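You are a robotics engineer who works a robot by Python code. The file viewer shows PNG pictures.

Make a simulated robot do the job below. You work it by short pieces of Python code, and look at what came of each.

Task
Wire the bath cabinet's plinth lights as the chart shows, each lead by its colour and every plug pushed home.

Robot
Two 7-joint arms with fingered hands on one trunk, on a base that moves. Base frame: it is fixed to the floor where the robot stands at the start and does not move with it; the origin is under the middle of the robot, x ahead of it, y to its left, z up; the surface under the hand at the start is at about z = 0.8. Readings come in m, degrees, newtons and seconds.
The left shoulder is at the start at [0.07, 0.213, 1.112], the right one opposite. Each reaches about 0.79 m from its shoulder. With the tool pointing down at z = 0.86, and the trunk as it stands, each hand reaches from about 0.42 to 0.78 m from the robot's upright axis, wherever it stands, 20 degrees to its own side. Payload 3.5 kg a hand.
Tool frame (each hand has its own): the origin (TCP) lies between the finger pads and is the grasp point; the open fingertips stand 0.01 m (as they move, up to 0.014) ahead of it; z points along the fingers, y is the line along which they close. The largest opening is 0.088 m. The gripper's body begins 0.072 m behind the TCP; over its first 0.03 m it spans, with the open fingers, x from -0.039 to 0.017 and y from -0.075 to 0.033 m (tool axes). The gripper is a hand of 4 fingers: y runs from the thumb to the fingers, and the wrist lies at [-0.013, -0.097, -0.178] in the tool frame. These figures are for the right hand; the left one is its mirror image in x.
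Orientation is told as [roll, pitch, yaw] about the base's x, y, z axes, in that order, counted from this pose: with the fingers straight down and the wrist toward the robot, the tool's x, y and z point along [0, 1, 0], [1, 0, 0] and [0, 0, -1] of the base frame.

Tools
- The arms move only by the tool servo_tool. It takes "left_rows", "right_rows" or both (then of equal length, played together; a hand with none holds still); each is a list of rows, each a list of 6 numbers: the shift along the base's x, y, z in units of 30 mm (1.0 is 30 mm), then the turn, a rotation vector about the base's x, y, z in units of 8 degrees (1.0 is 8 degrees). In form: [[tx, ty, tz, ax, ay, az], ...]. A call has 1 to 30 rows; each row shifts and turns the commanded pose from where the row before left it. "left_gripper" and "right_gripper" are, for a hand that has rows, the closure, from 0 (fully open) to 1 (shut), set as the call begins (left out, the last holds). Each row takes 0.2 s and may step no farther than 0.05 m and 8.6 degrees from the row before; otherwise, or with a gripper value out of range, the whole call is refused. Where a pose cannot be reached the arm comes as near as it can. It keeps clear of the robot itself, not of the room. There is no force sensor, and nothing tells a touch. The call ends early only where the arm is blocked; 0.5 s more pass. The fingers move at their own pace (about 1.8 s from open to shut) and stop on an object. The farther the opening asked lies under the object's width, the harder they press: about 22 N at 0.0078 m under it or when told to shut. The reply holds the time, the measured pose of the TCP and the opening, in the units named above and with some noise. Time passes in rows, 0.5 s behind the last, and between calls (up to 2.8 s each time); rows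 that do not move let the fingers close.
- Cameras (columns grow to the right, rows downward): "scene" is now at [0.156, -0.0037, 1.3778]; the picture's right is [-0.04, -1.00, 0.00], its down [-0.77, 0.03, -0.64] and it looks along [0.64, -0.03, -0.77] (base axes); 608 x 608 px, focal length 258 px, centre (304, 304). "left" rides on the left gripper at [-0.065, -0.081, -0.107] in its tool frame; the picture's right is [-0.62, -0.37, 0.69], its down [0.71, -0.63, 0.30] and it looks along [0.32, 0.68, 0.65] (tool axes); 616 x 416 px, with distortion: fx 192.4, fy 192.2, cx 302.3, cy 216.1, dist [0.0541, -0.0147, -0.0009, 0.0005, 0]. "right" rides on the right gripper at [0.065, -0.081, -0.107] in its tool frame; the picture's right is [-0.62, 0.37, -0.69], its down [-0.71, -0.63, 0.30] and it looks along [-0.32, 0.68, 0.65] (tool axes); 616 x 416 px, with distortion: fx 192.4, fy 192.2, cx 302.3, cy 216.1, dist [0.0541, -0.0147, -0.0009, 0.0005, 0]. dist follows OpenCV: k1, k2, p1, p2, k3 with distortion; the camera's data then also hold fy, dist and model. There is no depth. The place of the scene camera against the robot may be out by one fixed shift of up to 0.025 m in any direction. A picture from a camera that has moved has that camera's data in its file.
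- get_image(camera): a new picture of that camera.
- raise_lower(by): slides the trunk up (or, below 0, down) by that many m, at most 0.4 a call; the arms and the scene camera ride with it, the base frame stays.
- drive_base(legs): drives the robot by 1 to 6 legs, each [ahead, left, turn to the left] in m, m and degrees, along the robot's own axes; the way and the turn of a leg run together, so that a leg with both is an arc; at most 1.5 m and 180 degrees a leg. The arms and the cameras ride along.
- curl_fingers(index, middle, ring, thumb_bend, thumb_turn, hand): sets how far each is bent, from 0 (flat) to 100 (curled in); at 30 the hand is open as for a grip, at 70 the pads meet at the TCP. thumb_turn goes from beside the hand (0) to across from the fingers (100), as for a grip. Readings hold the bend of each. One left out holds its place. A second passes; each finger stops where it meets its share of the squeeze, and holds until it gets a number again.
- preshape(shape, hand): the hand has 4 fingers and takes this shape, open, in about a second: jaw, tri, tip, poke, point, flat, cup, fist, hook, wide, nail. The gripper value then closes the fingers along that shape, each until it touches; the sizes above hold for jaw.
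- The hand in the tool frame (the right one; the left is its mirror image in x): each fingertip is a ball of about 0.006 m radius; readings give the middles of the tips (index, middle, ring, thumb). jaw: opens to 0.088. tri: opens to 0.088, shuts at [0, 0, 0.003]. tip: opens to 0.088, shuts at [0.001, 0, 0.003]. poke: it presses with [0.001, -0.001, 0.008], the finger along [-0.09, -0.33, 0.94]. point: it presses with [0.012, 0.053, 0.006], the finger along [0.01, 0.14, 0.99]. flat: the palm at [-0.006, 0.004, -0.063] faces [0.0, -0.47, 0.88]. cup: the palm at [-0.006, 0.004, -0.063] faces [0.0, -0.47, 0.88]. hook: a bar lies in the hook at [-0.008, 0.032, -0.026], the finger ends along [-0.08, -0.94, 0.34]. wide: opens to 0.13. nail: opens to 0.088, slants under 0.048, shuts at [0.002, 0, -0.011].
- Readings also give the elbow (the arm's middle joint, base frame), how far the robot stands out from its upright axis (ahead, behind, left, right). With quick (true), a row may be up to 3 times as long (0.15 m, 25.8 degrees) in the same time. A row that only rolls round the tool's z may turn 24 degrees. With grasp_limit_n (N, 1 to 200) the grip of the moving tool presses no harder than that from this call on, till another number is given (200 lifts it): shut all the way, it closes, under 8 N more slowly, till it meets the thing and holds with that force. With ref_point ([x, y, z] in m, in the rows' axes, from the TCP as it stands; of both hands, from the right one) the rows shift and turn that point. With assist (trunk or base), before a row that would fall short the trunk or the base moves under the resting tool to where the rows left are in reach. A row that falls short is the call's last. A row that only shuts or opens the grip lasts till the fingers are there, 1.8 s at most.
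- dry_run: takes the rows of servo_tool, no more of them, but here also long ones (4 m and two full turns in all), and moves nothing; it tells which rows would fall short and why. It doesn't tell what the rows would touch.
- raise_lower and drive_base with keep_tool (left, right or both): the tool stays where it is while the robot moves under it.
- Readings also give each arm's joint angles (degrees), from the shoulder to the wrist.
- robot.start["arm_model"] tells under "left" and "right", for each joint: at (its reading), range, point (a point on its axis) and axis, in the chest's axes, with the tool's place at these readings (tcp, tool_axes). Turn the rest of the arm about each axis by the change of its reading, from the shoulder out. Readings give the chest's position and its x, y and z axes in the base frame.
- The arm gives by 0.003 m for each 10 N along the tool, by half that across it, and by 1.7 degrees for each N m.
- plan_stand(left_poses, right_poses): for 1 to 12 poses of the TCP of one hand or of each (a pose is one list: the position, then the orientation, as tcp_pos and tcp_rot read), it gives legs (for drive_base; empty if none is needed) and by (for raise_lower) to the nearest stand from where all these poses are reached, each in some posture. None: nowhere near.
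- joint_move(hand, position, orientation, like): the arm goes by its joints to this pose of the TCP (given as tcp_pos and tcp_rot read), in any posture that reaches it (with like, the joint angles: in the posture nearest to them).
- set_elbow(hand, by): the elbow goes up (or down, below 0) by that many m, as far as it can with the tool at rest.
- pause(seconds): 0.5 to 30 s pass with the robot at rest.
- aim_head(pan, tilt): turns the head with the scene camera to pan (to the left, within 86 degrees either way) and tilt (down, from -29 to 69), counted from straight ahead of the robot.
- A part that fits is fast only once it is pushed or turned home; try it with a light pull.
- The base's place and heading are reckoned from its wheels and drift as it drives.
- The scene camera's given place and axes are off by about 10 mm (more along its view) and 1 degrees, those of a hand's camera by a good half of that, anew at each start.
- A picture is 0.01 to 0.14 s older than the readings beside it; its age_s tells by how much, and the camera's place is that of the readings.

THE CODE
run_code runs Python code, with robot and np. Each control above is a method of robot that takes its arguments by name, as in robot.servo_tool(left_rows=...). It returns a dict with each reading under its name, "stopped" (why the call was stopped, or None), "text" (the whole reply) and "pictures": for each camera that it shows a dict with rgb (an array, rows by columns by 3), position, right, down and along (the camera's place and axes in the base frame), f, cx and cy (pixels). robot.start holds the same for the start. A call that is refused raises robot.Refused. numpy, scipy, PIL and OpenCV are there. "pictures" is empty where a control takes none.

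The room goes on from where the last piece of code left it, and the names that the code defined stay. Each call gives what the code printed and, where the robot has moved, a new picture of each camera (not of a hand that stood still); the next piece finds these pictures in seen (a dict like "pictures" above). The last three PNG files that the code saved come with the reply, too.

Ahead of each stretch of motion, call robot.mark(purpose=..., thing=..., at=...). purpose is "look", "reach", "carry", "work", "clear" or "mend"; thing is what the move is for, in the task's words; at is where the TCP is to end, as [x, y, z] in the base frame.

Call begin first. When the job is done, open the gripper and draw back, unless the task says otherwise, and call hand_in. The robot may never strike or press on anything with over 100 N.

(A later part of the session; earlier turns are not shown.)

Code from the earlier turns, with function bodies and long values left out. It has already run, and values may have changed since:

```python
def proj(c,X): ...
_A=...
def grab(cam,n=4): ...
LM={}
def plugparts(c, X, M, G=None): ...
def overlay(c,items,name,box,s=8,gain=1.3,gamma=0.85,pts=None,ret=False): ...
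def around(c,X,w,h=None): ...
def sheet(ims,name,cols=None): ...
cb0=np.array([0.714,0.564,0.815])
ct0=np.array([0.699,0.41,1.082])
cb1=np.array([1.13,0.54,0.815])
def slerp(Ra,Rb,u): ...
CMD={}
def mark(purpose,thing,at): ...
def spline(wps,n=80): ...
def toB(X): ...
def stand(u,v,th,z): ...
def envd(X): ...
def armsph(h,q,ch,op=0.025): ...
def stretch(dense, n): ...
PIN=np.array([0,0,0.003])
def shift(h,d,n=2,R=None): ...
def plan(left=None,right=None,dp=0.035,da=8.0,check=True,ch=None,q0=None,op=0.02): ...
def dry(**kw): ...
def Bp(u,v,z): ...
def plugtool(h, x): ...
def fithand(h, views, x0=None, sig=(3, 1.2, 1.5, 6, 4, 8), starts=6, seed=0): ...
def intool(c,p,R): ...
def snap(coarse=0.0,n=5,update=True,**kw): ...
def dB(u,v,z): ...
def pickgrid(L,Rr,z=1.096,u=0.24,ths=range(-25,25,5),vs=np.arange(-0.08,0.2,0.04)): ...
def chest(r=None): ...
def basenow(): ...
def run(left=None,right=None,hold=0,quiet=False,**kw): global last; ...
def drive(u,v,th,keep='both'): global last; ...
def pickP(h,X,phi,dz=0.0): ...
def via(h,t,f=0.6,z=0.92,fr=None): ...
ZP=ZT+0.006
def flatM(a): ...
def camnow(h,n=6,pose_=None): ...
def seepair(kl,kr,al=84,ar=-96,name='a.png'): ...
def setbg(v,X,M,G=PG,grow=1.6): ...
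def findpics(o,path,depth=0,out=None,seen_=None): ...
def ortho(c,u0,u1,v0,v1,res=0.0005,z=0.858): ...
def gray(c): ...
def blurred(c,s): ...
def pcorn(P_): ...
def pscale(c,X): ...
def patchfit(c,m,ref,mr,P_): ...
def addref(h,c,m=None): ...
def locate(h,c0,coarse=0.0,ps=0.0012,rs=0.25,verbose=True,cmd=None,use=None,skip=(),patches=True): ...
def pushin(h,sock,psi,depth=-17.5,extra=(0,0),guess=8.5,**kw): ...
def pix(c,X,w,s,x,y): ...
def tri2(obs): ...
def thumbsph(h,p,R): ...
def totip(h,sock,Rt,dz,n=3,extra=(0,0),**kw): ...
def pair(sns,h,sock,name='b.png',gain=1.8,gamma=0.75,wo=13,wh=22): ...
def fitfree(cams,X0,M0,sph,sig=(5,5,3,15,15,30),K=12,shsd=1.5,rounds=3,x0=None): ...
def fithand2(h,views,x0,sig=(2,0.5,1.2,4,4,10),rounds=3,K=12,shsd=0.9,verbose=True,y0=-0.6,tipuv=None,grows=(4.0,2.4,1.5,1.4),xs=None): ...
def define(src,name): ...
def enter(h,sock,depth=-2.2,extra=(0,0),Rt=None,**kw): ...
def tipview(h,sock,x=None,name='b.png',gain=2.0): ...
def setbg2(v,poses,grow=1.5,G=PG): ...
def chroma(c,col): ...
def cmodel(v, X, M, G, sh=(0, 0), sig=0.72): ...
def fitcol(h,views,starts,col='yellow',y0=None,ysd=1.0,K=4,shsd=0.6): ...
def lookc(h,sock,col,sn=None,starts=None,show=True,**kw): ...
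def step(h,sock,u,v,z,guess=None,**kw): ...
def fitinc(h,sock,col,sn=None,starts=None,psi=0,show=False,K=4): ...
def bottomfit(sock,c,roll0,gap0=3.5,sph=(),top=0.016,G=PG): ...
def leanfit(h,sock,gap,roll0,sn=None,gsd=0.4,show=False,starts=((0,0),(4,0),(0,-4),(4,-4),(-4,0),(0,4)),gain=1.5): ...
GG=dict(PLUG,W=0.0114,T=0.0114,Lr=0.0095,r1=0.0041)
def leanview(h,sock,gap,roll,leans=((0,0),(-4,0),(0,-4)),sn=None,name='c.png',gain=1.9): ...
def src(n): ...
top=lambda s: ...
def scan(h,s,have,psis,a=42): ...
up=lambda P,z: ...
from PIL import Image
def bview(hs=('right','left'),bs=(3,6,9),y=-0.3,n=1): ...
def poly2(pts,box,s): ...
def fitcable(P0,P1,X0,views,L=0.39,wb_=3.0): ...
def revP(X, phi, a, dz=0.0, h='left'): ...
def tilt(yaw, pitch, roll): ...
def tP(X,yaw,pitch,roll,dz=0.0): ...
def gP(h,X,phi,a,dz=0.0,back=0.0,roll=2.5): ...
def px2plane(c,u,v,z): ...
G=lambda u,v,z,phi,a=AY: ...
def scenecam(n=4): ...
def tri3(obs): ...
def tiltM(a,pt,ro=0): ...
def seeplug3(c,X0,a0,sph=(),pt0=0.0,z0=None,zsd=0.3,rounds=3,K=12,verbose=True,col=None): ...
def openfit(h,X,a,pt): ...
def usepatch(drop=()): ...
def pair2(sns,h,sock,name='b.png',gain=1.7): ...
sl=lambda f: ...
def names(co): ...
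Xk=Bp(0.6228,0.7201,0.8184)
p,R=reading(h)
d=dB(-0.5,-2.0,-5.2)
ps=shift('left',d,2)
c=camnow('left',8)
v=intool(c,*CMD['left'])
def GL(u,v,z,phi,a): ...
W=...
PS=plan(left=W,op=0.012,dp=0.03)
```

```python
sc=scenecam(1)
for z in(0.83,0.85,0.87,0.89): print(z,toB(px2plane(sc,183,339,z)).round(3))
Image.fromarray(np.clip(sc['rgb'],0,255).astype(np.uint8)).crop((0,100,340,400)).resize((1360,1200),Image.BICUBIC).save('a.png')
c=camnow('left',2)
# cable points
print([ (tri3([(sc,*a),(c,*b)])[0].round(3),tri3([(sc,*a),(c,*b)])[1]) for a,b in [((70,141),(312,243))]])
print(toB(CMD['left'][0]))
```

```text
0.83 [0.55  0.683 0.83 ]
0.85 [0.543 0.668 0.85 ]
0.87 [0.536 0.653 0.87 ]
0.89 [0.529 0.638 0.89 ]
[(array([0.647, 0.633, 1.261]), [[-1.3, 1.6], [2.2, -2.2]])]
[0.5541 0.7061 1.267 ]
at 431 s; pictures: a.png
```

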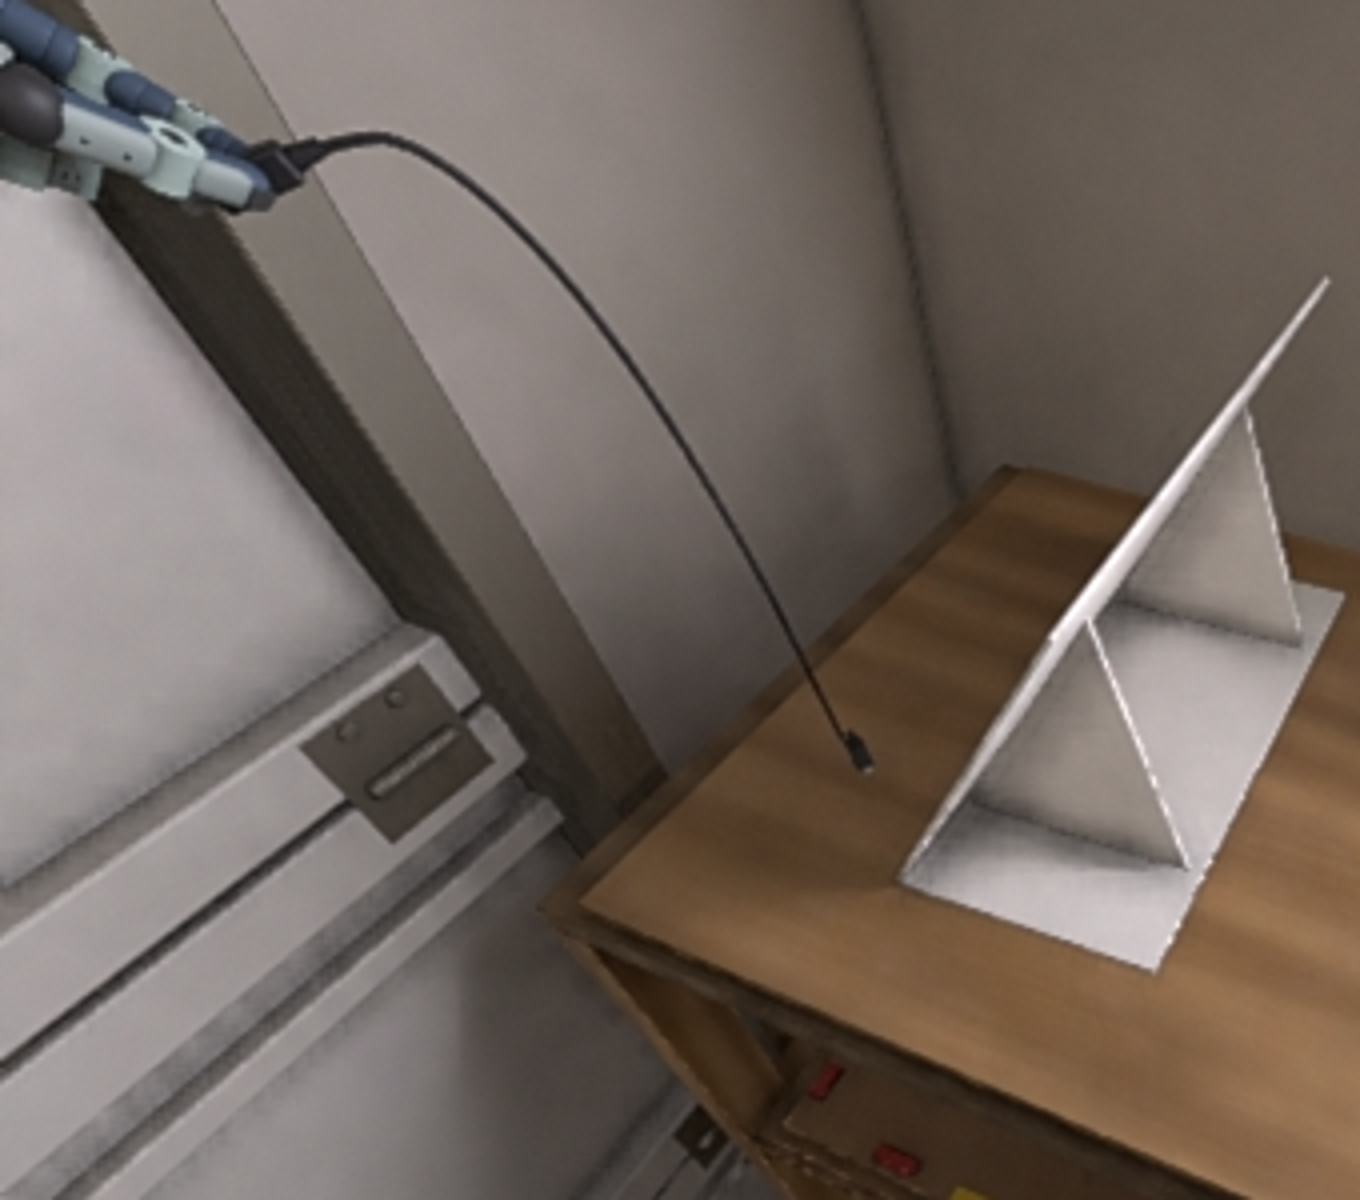

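```python
W=[GL(.525,.62,1.266,130,-48),GL(.515,.50,1.264,117,-48),GL(.545,.36,1.26,113,-48)]
S0=(0.19,0.11,4.0,1.096)
# right hand: where it should wait after the ride
Pr_end=pickP('right',Bp(0.70,-0.20,0),-96,0.10)
Pr=carried(Pr_end,S0)
print('right pre',toB(Pr[0]).round(3))
PS=plan(left=W,right=[Pr],op=0.02,dp=0.03)
qs={h:plan.Q[h][-1] for h in plan.Q}
ride(S0,qs)
dry(**PS)
pickgrid_=None
LM['tL']=Bp(0.68,0.35,0.8184);LM['tR']=Bp(0.68,-0.085,0.8184)
pickgrid('tL','tR',u=0.2,ths=range(-15,20,5),vs=np.arange(0.06,0.22,0.03))
```

```text
right pre [0.824 0.141 0.921]
left rows 15 ikerr [0. 0.] clear (0.122, 'lwall', 17, 4) end (0.185, 'lwall', 17) q [162, 42, 84, 121, 48, -22, 35] min [162, 42, 64, 96, 48, -32, -2] max [167, 64, 84, 122, 70, -15, 35]
right rows 15 ikerr [0. 0.] clear (0.081, 'mods', 7, 1) end (0.106, 'mods', 2) q [130, 26, 38, 121, 81, 28, -13] min [130, 26, 38, 120, 50, 28, -13] max [134, 77, 43, 121, 81, 47, 25]
left cables (0.497, 'yR', 0, 15)
right cables (0.081, 'Ci', 2, 1)
mutual (0.163, 15)
 ride left (0.185, 'lwall', 17, np.float64(0.0)) (0.493, 'yR', 0) end B [0.523 0.119 1.264]
 ride right (0.1, 'table', 1, np.float64(0.0)) (0.154, 'Ci', 8) end B [ 0.698 -0.191  0.923]
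every row is in reach
     th         -15         -10          -5           0           5          10          15
v  0.06  14   .  30  16   .  17  17   .   8  18   3   5  15   3   7  11   3   8   7   3   9
v  0.09  14   .  11  14   3   0  14   4   2  15   5   2  11   4   3   7   4   4   3   4   5
v  0.12  12   3   1  12   4   1  12   8   1  11   7   1   7   6   1   4   5   1   3   5   2
v  0.15  10   4   4  10   8   3  11  10   2   7   9   2   4   8   1   3   7   0   3   7   0
v  0.18   9   7   7   9  12   6   8  12   5   4  11   4   3  10   2   .   9   3   .   9  15
v  0.21   7  11  13   7  16  11   4  16  10   3  14   7   .  13  11   .  12  21   .  11  34
at 435 s; pictures: scene
```

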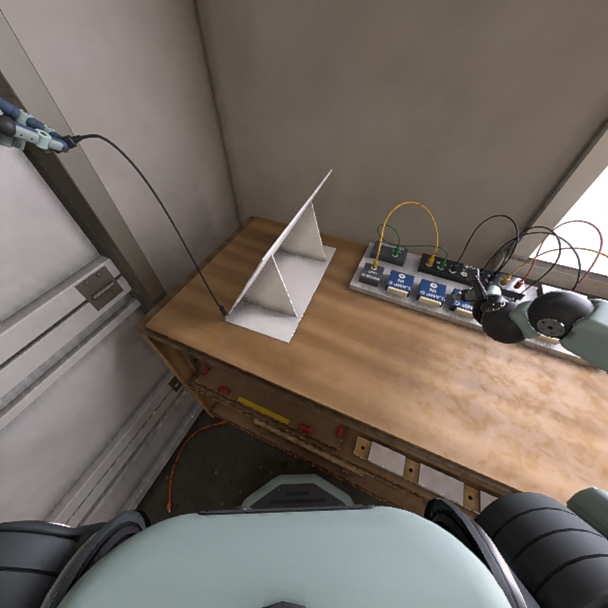

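```python
S0=(0.20,0.14,0.0,1.096)
Pl=carried(GL(0.64,0.03,1.255,90,-48),S0);print(toB(Pl[0]).round(3))
W=[GL(.525,.62,1.266,132,-48),GL(.515,.50,1.264,122,-48),GL(.56,.385,1.26,117,-48),Pl]
PS=plan(left=W,op=0.02,dp=0.03)
qs={h:plan.Q[h][-1] for h in plan.Q}
ride(S0,qs)
ch=stand(*S0);X,r_=armsph('right',qs['right'],ch);XB=toB(X)
for uv in((0.64,-0.04),(0.68,-0.08)):
    d=np.linalg.norm(XB[:,:2]-uv,axis=1)-r_;print(uv,d.min().round(3),XB[d.argmin()].round(3))
print(XB[-16:].round(2))
dry(**PS)
W2=[GL(.672,.005,1.245,90,-48),GL(.676,.02,1.205,90,-46),GL(.678,.095,1.15,90,-44),GL(.68,.22,1.035,90,-38),GL(.68,.315,.905,90,-30),GL(.68,.342,.85,90,-26),GL(.68,.352,.828,90,-24)]
PS2=plan(left=tuple([GL(0.64,0.03,1.255,90,-48)]+W2),ch=ch,q0=qs,op=0.012)
print(np.round(plan.Q['left'][::3]).astype(int))
```

```text
[0.679 0.326 1.257]
left rows 17 ikerr [0. 0.] clear (0.123, 'lwall', 17, 3) end (0.205, 'chart', 8) q [151, 19, 79, 98, 44, -14, 30] min [151, 19, 64, 96, 44, -29, -1] max [167, 64, 83, 122, 70, -14, 35]
left cables (0.378, 'yR', 0, 17)
mutual (0.271, 17)
 ride left (0.206, 'chart', 8, np.float64(0.0)) (0.376, 'yR', 0) end B [0.637 0.034 1.259]
 ride right (0.07, 'mods', 0, np.float64(0.0)) (0.078, 'Ci', 2) end B [ 0.727 -0.265  0.933]
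(0.64, -0.04) 0.137 [ 0.662 -0.195  1.063]
(0.68, -0.08) 0.097 [ 0.662 -0.195  1.063]
[[ 0.28 -0.13  1.1 ]
 [ 0.3  -0.19  1.11]
 [ 0.31 -0.24  1.12]
 [ 0.33 -0.3   1.13]
 [ 0.34 -0.36  1.14]
 [ 0.38 -0.33  1.13]
 [ 0.42 -0.31  1.12]
 [ 0.45 -0.29  1.12]
 [ 0.49 -0.27  1.11]
 [ 0.53 -0.24  1.1 ]
 [ 0.55 -0.23  1.07]
 [ 0.56 -0.22  1.04]
 [ 0.58 -0.23  1.03]
 [ 0.6  -0.24  1.01]
 [ 0.62 -0.24  1.01]
 [ 0.63 -0.25  1.01]]
every row is in reach
left rows 19 ikerr [0.    0.001] clear (0.022, 'table', 7, 19) end (0.022, 'table', 7) q [116, 65, 40, 121, 19, 18, -41] min [116, 13, 40, 91, 19, -14, -41] max [151, 66, 79, 127, 44, 18, 30]
left cables (0.264, 'yR', 4, 18)
mutual (0.233, 3)
[[151  19  79  98  44 -13  30]
 [145  15  75  96  41  -8  27]
 [143  30  70 112  39  -2  21]
 [140  43  63 122  37   2  10]
 [136  54  55 126  35   7  -5]
 [129  63  48 126  30  12 -22]
 [118  66  41 122  21  17 -39]]
at 438 s; pictures: scene
```

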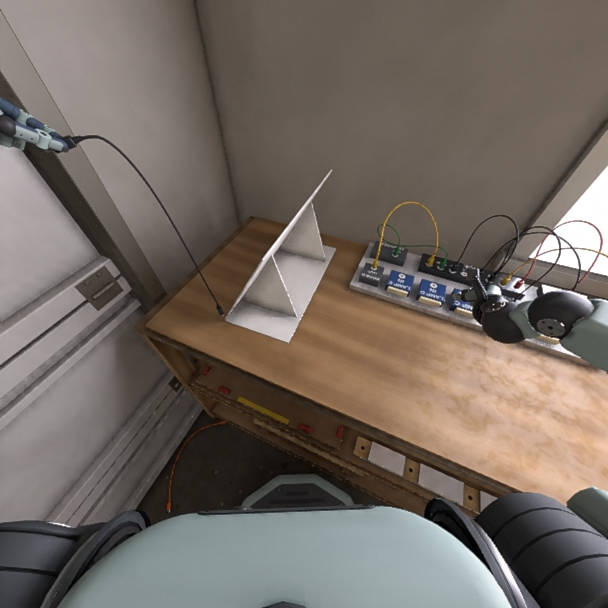

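```python
mark('carry','black lead',GL(0.64,0.03,1.255,90,-48)[0])
r=run(**PS,only='left')
if not r['stopped']:
    drive(*S0[:3],keep=None)
```

```text
left cmd B [0.6788 0.3263 1.257 ] read-cmd [ 0.7 -0.9 -1.7] rot [ 0.2 -0.1 -0.3] tips [[-1.2, 7.4, 4.4], [-2.0, -12.0, 2.8]] q [146, 20, 87, 98, 52, -11, 27]
right cmd B [0.8934 0.1011 0.9297] read-cmd [-0.1 -1.2  0.6] rot [-0.1 -0.1  0.1] tips [[0.3, 15.4, 3.0], [0.5, -14.9, 2.5]] q [133, 78, 43, 121, 50, 47, 24]
t 442.8
drive [-0.056 -0.077] -26.5 t 447.1 stopped None [0.198 0.147 0.951 1.094]
  left moved [ -69.  -277.3   -1.9] [ -0.1   0.  -25.7] q [146.3, 20.0, 87.2, 98.1, 51.9, -11.0, 27.0]
  right moved [-194.9 -334.    -0.5] [ -0.2  -0.1 -25.4] q [132.7, 77.9, 42.6, 121.1, 50.4, 46.9, 24.3]
at 449 s; pictures: scene, right, left
```

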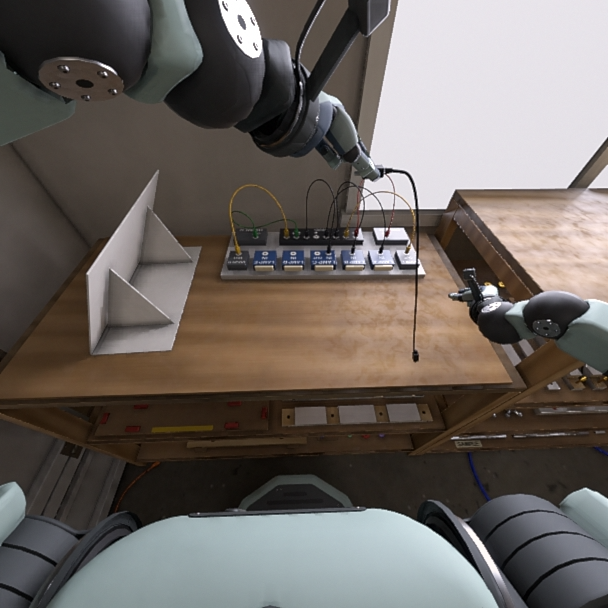

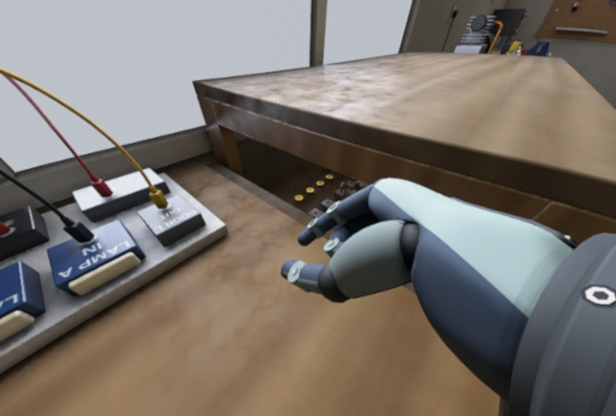

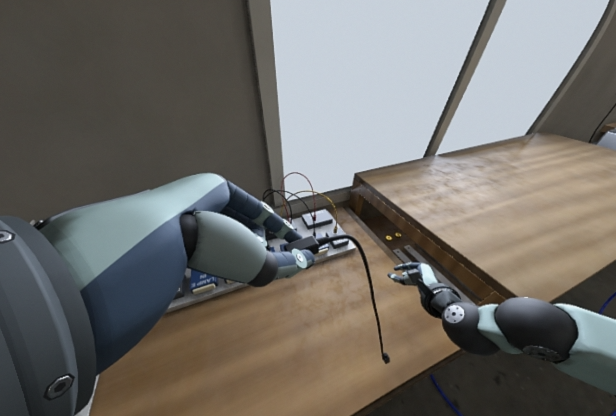

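```python
c=camnow('left',4);v=intool(c,*CMD['left'])
im1=overlay(v,[],'',around(v,PIN,40),8,gain=2.0,gamma=0.7,ret=True)
sc=scenecam(2)
im2=overlay(sc,[proj(sc,np.array([cb0,cb1])),proj(sc,np.array([cb0,ct0]))],'',(60,150,260,380),3,gain=1.1,ret=True,pts=[proj(sc,LM['stNL'])])
sheet([im1,im2],'a.png')
print(last['left_fingertips'],toB(cb0),toB(cb1),toB(ct0))
```

```text
[[-0.0009, 0.007, 0.0034], [0.0063, -0.0023, -0.0487], [0.0209, -0.0036, -0.0551], [-0.0012, -0.0132, 0.0032]] [0.6467 0.6401 0.815 ] [1.0628 0.6626 0.815 ] [0.6489 0.4854 1.082 ]
at 455 s; pictures: a.png
```

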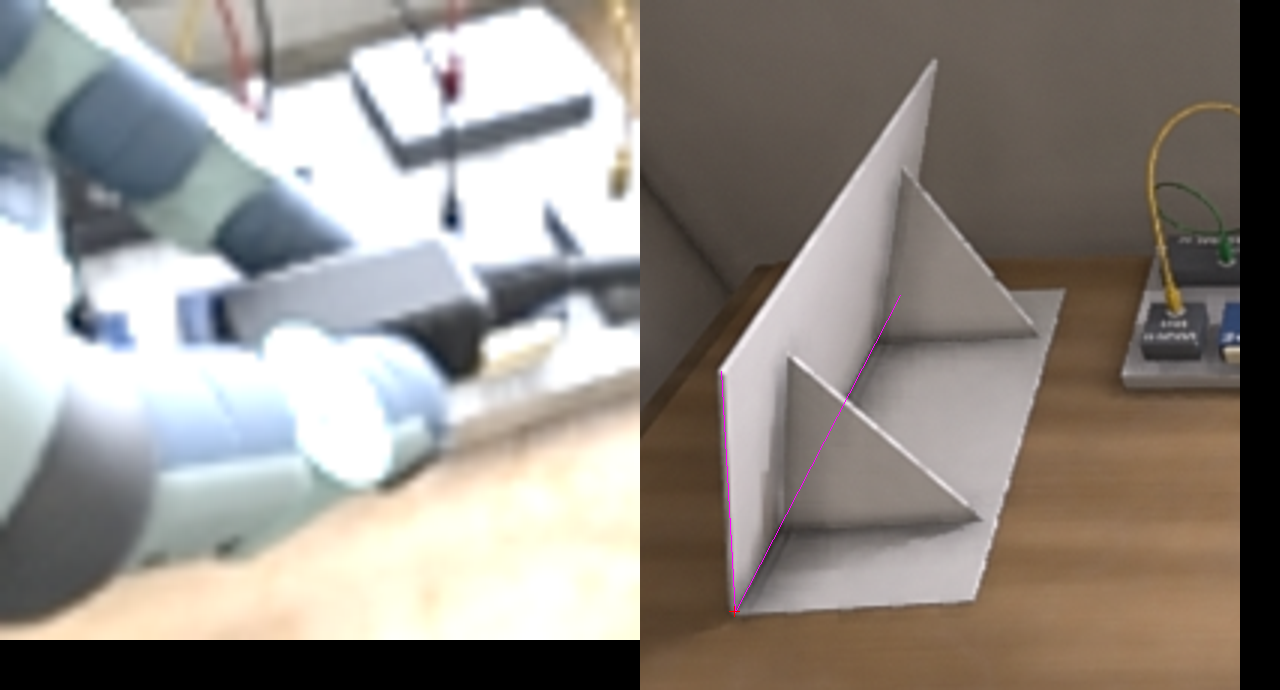

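```python
best=[]
for a0 in(-24,-40,-55):
    for yw in(-10,0,10):
        x,sc_=fithand('left',[v],x0=np.array([0,-3,0,a0,yw,0.]),sig=(3,1.5,2,10,8,10),starts=2);best.append((sc_,x))
best.sort(key=lambda o:-o[0])
for b_ in best[:4]: print(round(b_[0]),b_[1].round(1))
sheet([overlay(v,[plugparts(v,*plugtool('left',b_[1]))],'',around(v,PIN,34),7,gain=1.5,gamma=0.7,ret=True) for b_ in best[:3]],'a.png')
p,R=CMD['left'];X,M=plugtool('left',best[0][1]);print('axis B',toB(R@M[:,0]).round(2),'plug',toB(p+R@X).round(3))
sc=seen['scene'] if 'scene' in seen else None
print(basenow())
```

```text
-176 [ -4.2  -4.7   2.9 -25.5 -15.4   8. ]
-181 [ -1.6  -4.8   2.4 -10.   -3.   -0.6]
-187 [ -1.2  -4.6   2.5 -22.1 -13.    0.7]
-277 [ -2.6  -2.6  -0.9 -55.5  -0.5   1.5]
axis B [-0.26  0.89 -0.38] plug [0.638 0.036 1.252]
(0.19764401473809193, 0.14691553711775257, 0.9505533410751322, 1.0944)
at 455 s; pictures: a.png
```

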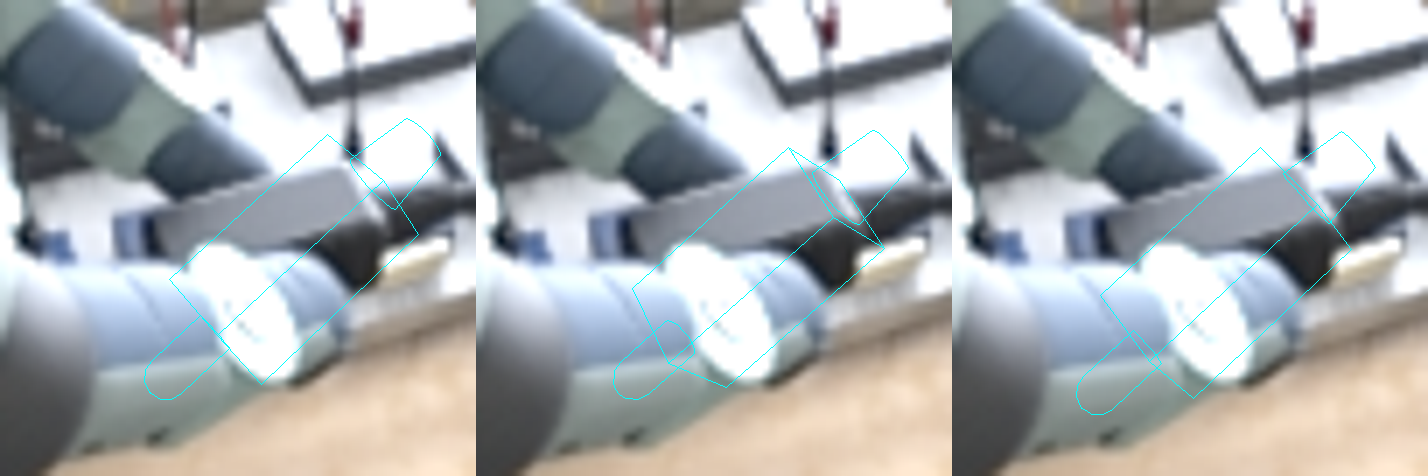

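```python
cands=[[-2,-3,0,-24,0,0],[-2,-3,0,-45,0,0],[-2,-3,0,-60,0,0],[-2,-3,0,-24,12,0],[-2,-3,0,-40,10,0],[-2,-3,0,-50,8,0]]
sheet([overlay(v,[plugparts(v,*plugtool('left',np.array(x,float)))],'',around(v,PIN,34),7,gain=1.3,gamma=0.7,ret=True) for x in cands],'a.png',3)
sc=scenecam(1)
p,R=CMD['left']
sheet([overlay(sc,[plugparts(sc,p+R@plugtool('left',np.array(x,float))[0],R@plugtool('left',np.array(x,float))[1])],'',around(sc,p,26),9,gain=1.3,ret=True) for x in cands],'b.png',3)
```

```text
at 458 s; pictures: a.png, b.png
```

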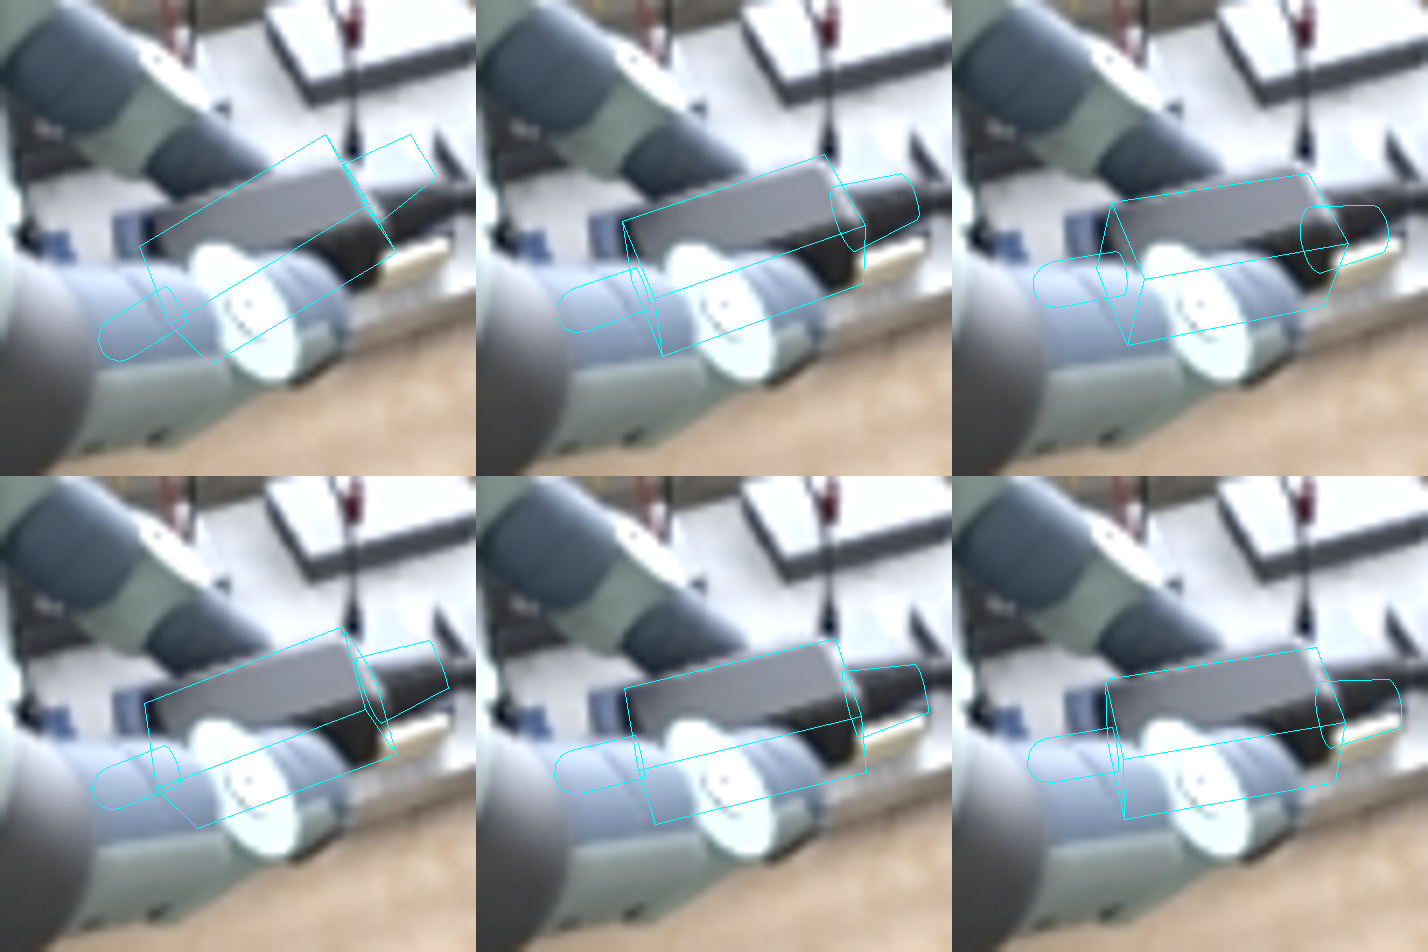

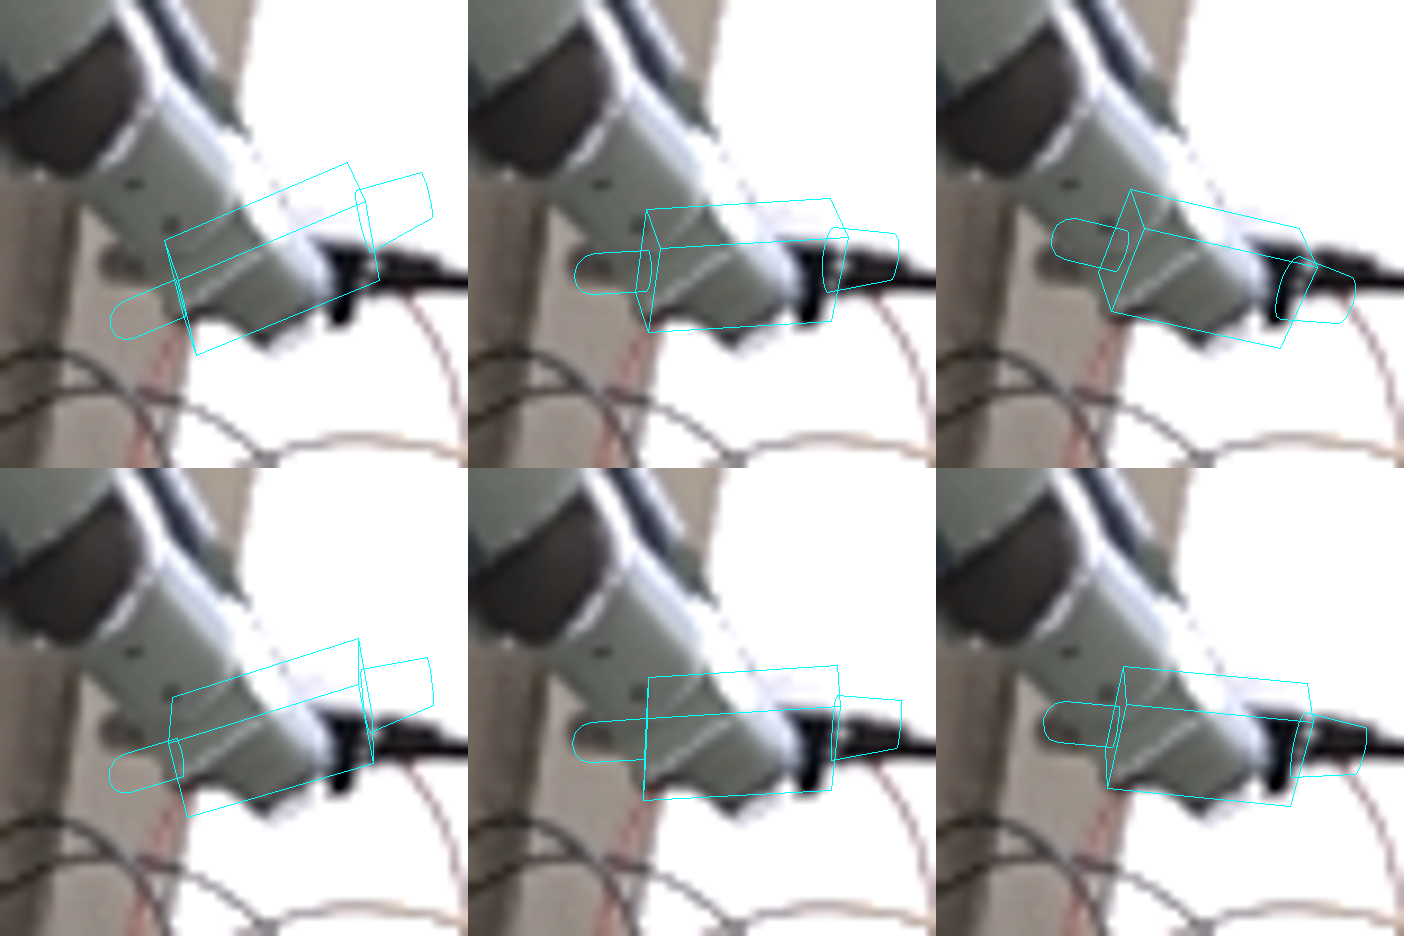

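```python
ims=[]
for i in range(6):
    g=grab('scene',1);ims.append(overlay(g,[],'',(360,290,470,400),3,gain=1.1,ret=True))
sheet(ims,'a.png',6)
sc=scenecam(1)
for z in(0.82,0.84,0.86): print(z,toB(px2plane(sc,415,355,z)).round(3))
W2=[GL(.672,-.02,1.245,90,-48),GL(.678,-.005,1.205,90,-47),GL(.679,.07,1.15,90,-46),GL(.68,.195,1.035,90,-43),GL(.68,.293,.905,90,-40),GL(.68,.322,.85,90,-38),GL(.68,.333,.827,90,-37)]
PS2=plan(left=W2,op=0.012,dp=0.03)
X,r_=armsph('left',plan.Q['left'][-1],chest(),0.03);D=envd(X);print({k:round(float((D[k]-r_).min()),3) for k in D})
dry(**PS2)
```

```text
0.82 [ 0.633 -0.158  0.82 ]
0.84 [ 0.622 -0.148  0.84 ]
0.86 [ 0.611 -0.138  0.86 ]
left rows 22 ikerr [0.    0.001] clear (0.013, 'table', 7, 22) end (0.013, 'table', 7) q [102, 69, 52, 118, 11, 11, -43] min [102, 8, 52, 84, 11, -11, -43] max [146, 70, 87, 127, 52, 12, 26]
left cables (0.262, 'yR', 4, 21)
mutual (0.208, 4)
{'table': 0.007, 'board': 0.192, 'mods': 0.209, 'chart': 0.062, 'stand': 0.041, 'nbr': 0.736, 'back': 0.449, 'lwall': 0.218, 'floor': 0.821}
every row is in reach
at 465 s; pictures: scene, left, a.png
```

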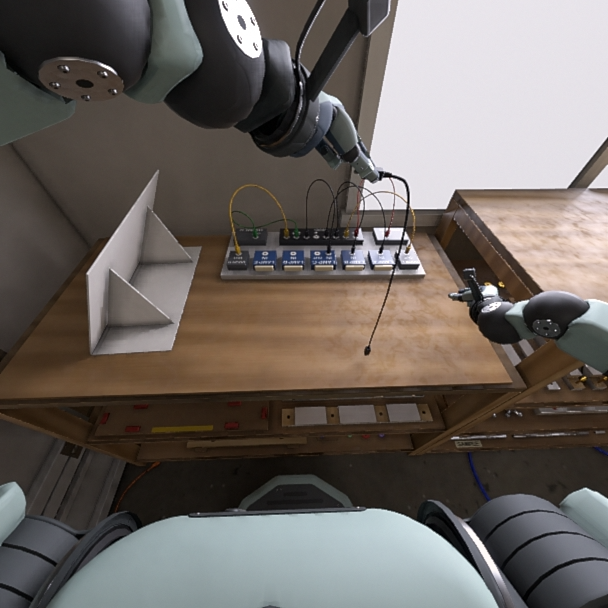

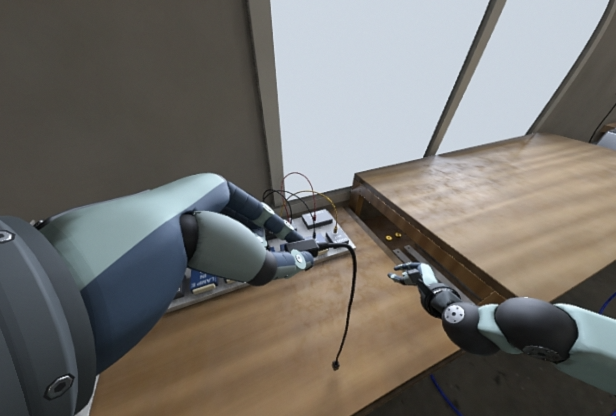

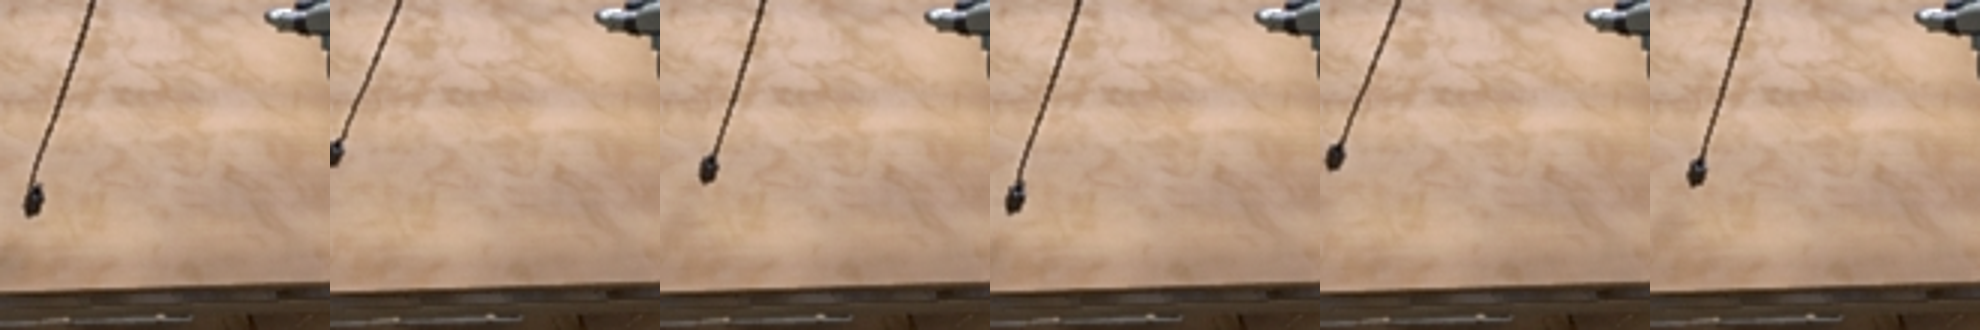

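```python
W2=[GL(.676,-.045,1.243,90,-48),GL(.681,-.028,1.203,90,-47),GL(.682,.052,1.148,90,-46),GL(.682,.185,1.035,90,-43),GL(.682,.29,.905,90,-40),GL(.682,.323,.85,90,-38),GL(.682,.337,.828,90,-37)]
PS2=plan(left=W2,op=0.012,dp=0.03)
if dry(**PS2):
    mark('carry','black lead',W2[-1][0])
    run(**PS2,only='left')
```

```text
left rows 24 ikerr [0.    0.001] clear (0.014, 'table', 7, 24) end (0.014, 'table', 7) q [103, 70, 51, 117, 11, 10, -43] min [103, 3, 51, 80, 11, -11, -43] max [146, 70, 87, 127, 52, 13, 26]
left cables (0.26, 'yR', 4, 22)
mutual (0.189, 5)
every row is in reach
left cmd B [0.6819 0.3388 0.8304] read-cmd [-0.4  0.1 -0.7] rot [-0.  -0.2 -0.2] tips [[-0.7, 7.7, 3.5], [-1.4, -11.9, 2.3]] q [101, 70, 52, 118, 11, 11, -44]
right cmd B [ 0.7369 -0.2525  0.9291] read-cmd [-0.1  0.5  1.1] rot [-0.1 -0.   0. ] tips [[0.3, 15.4, 3.0], [0.5, -14.9, 2.5]] q [132, 78, 42, 121, 49, 47, 24]
t 474.6
at 475 s; pictures: scene, left
```

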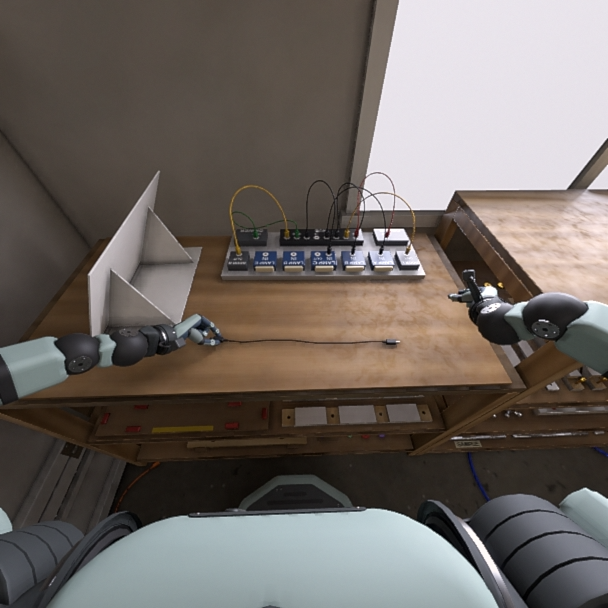

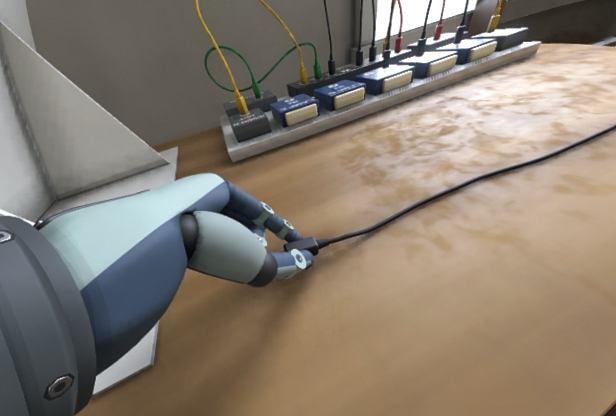

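```python
old={h:CMD[h] for h in CMD}
sn=snap(0.014,n=6,ps=0.006,rs=0.8,update=False)
sc=scenecam(4)
overlay(sc,[],'a.png',(190,215,440,365),5,gain=1.1,pts=[proj(sc,LM[k]) for k in('DOORL','A','B','Co','D','E','DOORR','h3','DRIVER','DIMMER')])
X=px2plane(sc,392.5,342,ZP);print(toB(X))
```

```text
left loc d [0. 0. 0.] [0. 0. 0.] sd [7. 7. 6.]  rms 0.0
right loc d [0. 0. 0.] [0. 0. 0.] sd [7. 7. 6.]  rms 0.0
[ 0.6736 -0.1118  0.8184]
at 475 s; pictures: a.png
```

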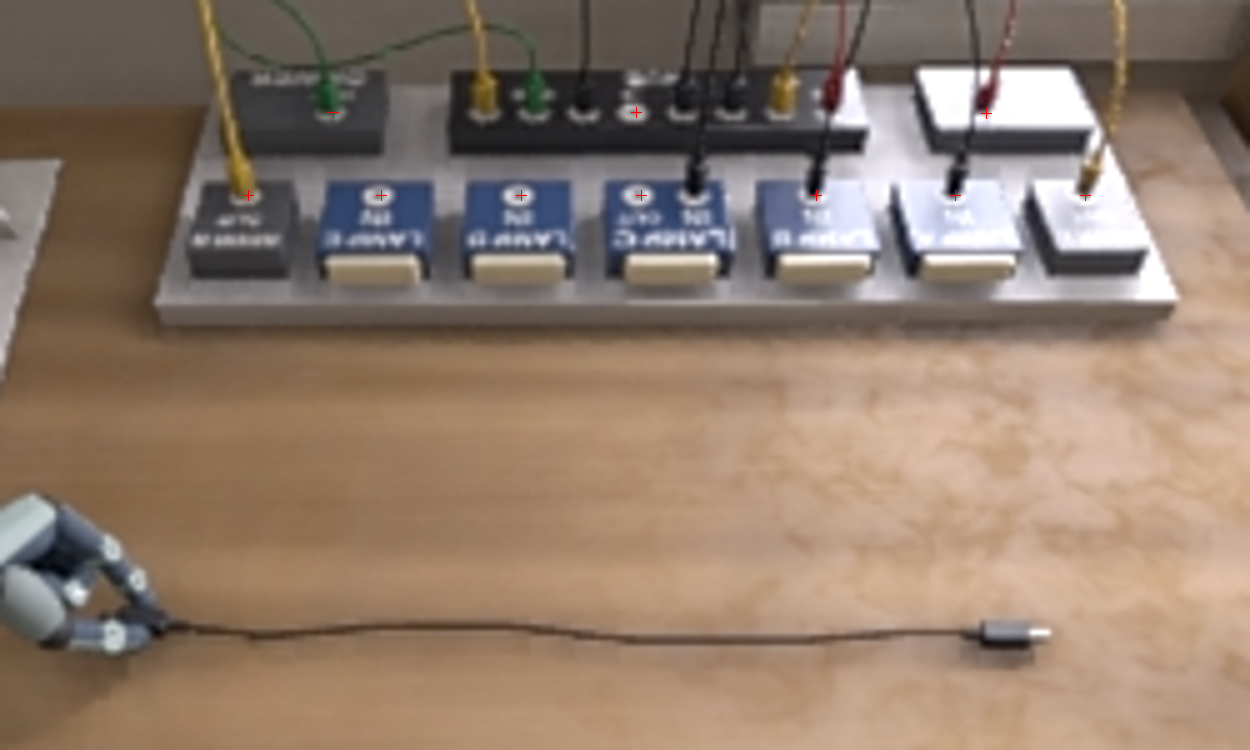

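```python
LM['kR']=px2plane(sc,390.6,341.4,ZP);LM['kL']=Bp(0.681,0.336,ZP);print(toB(LM['kR']))
Pd=GL(.682,.337,.8235,90,-34)
WL=[GL(.682,.337,.838,90,-25),GL(.682,.336,.850,90,8),pickP('left',LM['kL'],84,0.022)]
tR=pickP('right',LM['kR'],-96,0.022)
WR=[via('right',tR,0.6,0.905,0.75),tR]
PS=plan(left=tuple(spline([Pd]+WL,100)),right=WR,op=0.02)
PS['left']=[CMD['left']]+[Pd]*3+PS['left'][1:]
PS['right']=PS['right']
print(len(PS['left']),len(PS['right']))
PS['right']=stretch(spline([CMD['right']]+WR,100),len(PS['left'])-1)
dry(**PS)
print(np.round(plan.Q['left'][::2]).astype(int));print(np.round(plan.Q['right'][::2]).astype(int))
```

```text
[ 0.6754 -0.1073  0.8184]
left rows 15 ikerr [0.    0.002] clear (0.018, 'table', 7, 1) end (0.032, 'table', 3) q [116, -8, 40, 110, 81, 18, 10] min [102, -8, 40, 110, 13, 13, -44] max [118, 68, 54, 125, 81, 32, 10]
right rows 15 ikerr [0.    0.001] clear (0.032, 'table', 3, 15) end (0.032, 'table', 3) q [117, 3, 35, 119, 81, 27, 11] min [117, 3, 35, 119, 49, 27, 7] max [134, 77, 42, 123, 81, 47, 24]
left cables (0.259, 'yR', 4, 8)
right cables (0.231, 'yL', 0, 1)
mutual (0.01, 15)
19 16
every row is in reach
[[102  68  52 118  13  13 -44]
 [108  65  53 121  24  20 -40]
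 [113  58  53 124  36  27 -32]
 [116  47  54 125  49  31 -21]
 [117  35  53 124  62  32 -10]
 [117  23  52 121  73  30   0]
 [116  10  50 117  81  27   6]
 [117  -5  42 111  81  20  10]]
[[132  77  42 120  49  47  24]
 [133  75  42 120  52  45  17]
 [134  69  41 120  58  44  11]
 [133  61  41 121  64  42   8]
 [132  51  41 122  70  40   7]
 [129  39  42 123  77  36   8]
 [125  25  40 123  81  32   9]
 [119   8  36 120  81  28  11]]
at 475 s; pictures: scene
```

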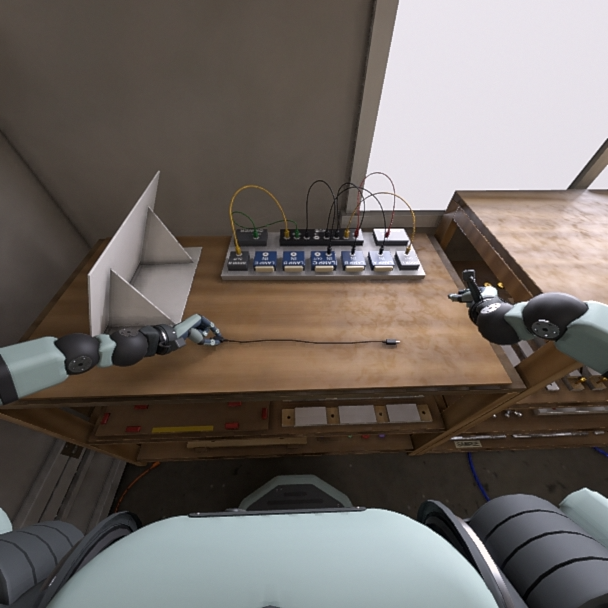

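```python
mark('carry','black lead',Pd[0])
run(left=[CMD['left'],Pd],only='left',quiet=True)
PS['left']=PS['left'][1:];PS['right']=stretch(spline([CMD['right']]+WR,100),len(PS['left'])-1)
mark('reach','black lead',WL[-1][0])
run(**PS,left_gripper=0.72,right_gripper=0.72)
o=seepair('kL','kR',84,-96)
```

```text
t 475.6
left cmd B [0.681  0.329  0.8426] read-cmd [0.  0.6 2.1] rot [ 0.2 -0.1  0. ] tips [[-0.3, 17.6, 3.9], [-0.3, -18.5, 3.3]] q [121, -13, 35, 112, 74, 14, 13]
right cmd B [ 0.6753 -0.1003  0.8426] read-cmd [-0.5 -0.1  1.3] rot [ 0.1  0.1 -0. ] tips [[-0.1, 18.2, 2.8], [0.0, -18.7, 1.7]] q [123, -5, 27, 122, 70, 23, 14]
t 479.8
plug B [0.6822 0.3367 0.8184] moved [ 1.2  0.6 -0. ] az 110.1 sd [0.06 0.07 0.01 0.25] roll -0.0 cost/px 1.98
plug B [ 0.6749 -0.1059  0.8184] moved [-0.3  1.5  0. ] az -100.6 sd [0.03 0.04 0.01 0.09] roll -0.0 cost/px 2.53
at 480 s; pictures: scene, right, left, a.png
```

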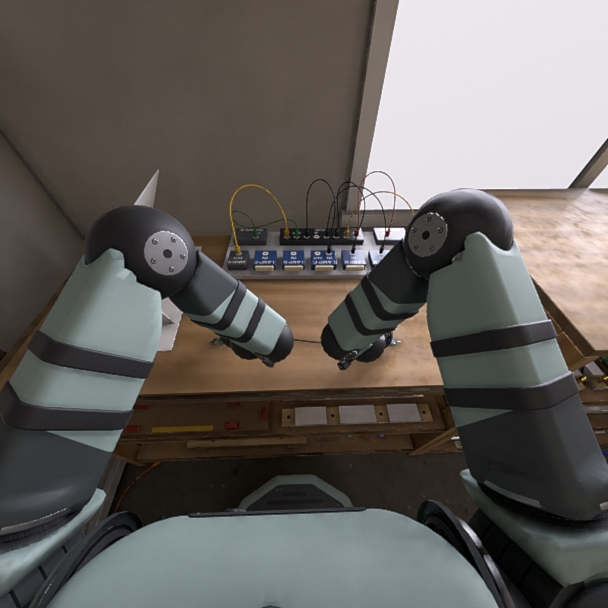

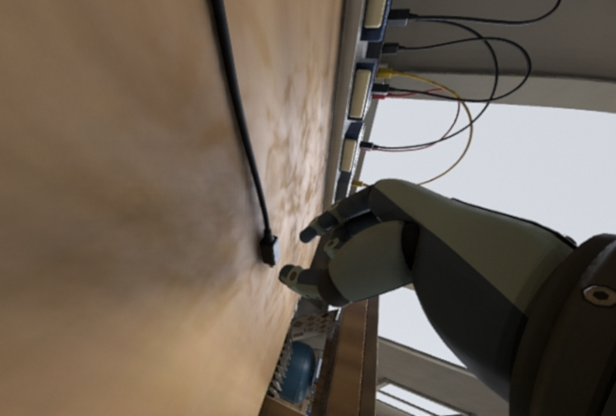

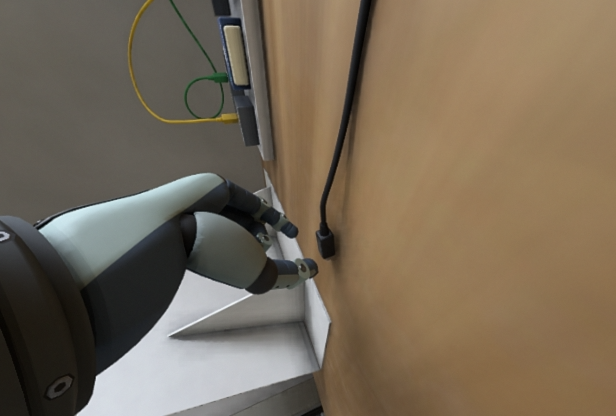

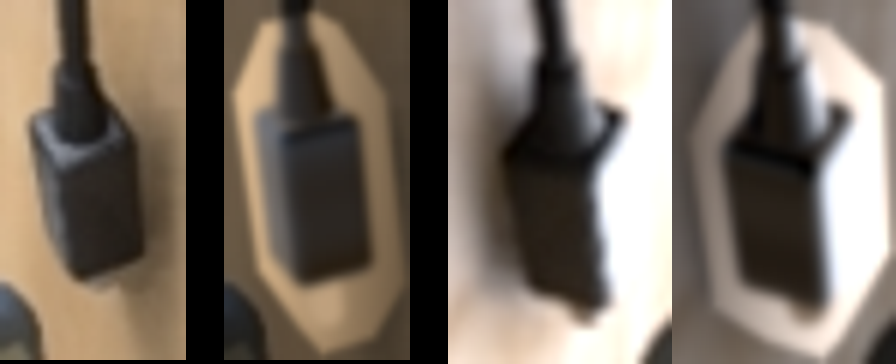

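```python
ims=[];F3={}
for h,k,a0s in(('left','kL',(84,95)),('right','kR',(-96,-101))):
    c=camnow(h,8);res=[]
    for a0 in a0s:
        for pt in(0,10,20,-10):
            res.append(seeplug3(c,LM[k],a0,pt0=pt,verbose=False))
    res.sort(key=lambda r:r[3])
    for r_ in res[:4]: print(h,toB(r_[0]).round(4),r_[2].round(1),round(r_[3]))
    X,M,x,_=res[0];F3[h]=(X,M,x);b=around(c,X,26)
    ims+=[overlay(c,[],'',b,9,gain=1.6,gamma=0.7,ret=True),overlay(c,[plugparts(c,X,M,GG)],'',b,9,gain=1.6,gamma=0.7,ret=True)]
sheet(ims,'a.png',2)
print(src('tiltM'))
```

```text
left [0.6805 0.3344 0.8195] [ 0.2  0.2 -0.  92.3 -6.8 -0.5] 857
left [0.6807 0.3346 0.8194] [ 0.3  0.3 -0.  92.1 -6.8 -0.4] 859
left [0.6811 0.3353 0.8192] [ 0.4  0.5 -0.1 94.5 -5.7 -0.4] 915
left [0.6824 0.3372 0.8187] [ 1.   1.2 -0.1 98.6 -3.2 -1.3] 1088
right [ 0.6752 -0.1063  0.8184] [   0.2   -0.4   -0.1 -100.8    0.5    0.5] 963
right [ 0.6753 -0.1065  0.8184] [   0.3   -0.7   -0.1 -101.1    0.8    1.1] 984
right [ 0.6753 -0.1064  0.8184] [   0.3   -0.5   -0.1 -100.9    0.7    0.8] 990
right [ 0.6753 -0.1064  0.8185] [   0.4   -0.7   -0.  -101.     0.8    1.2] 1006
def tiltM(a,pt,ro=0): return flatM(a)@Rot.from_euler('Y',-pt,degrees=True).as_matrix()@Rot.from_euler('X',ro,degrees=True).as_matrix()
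at 480 s; pictures: a.png
```

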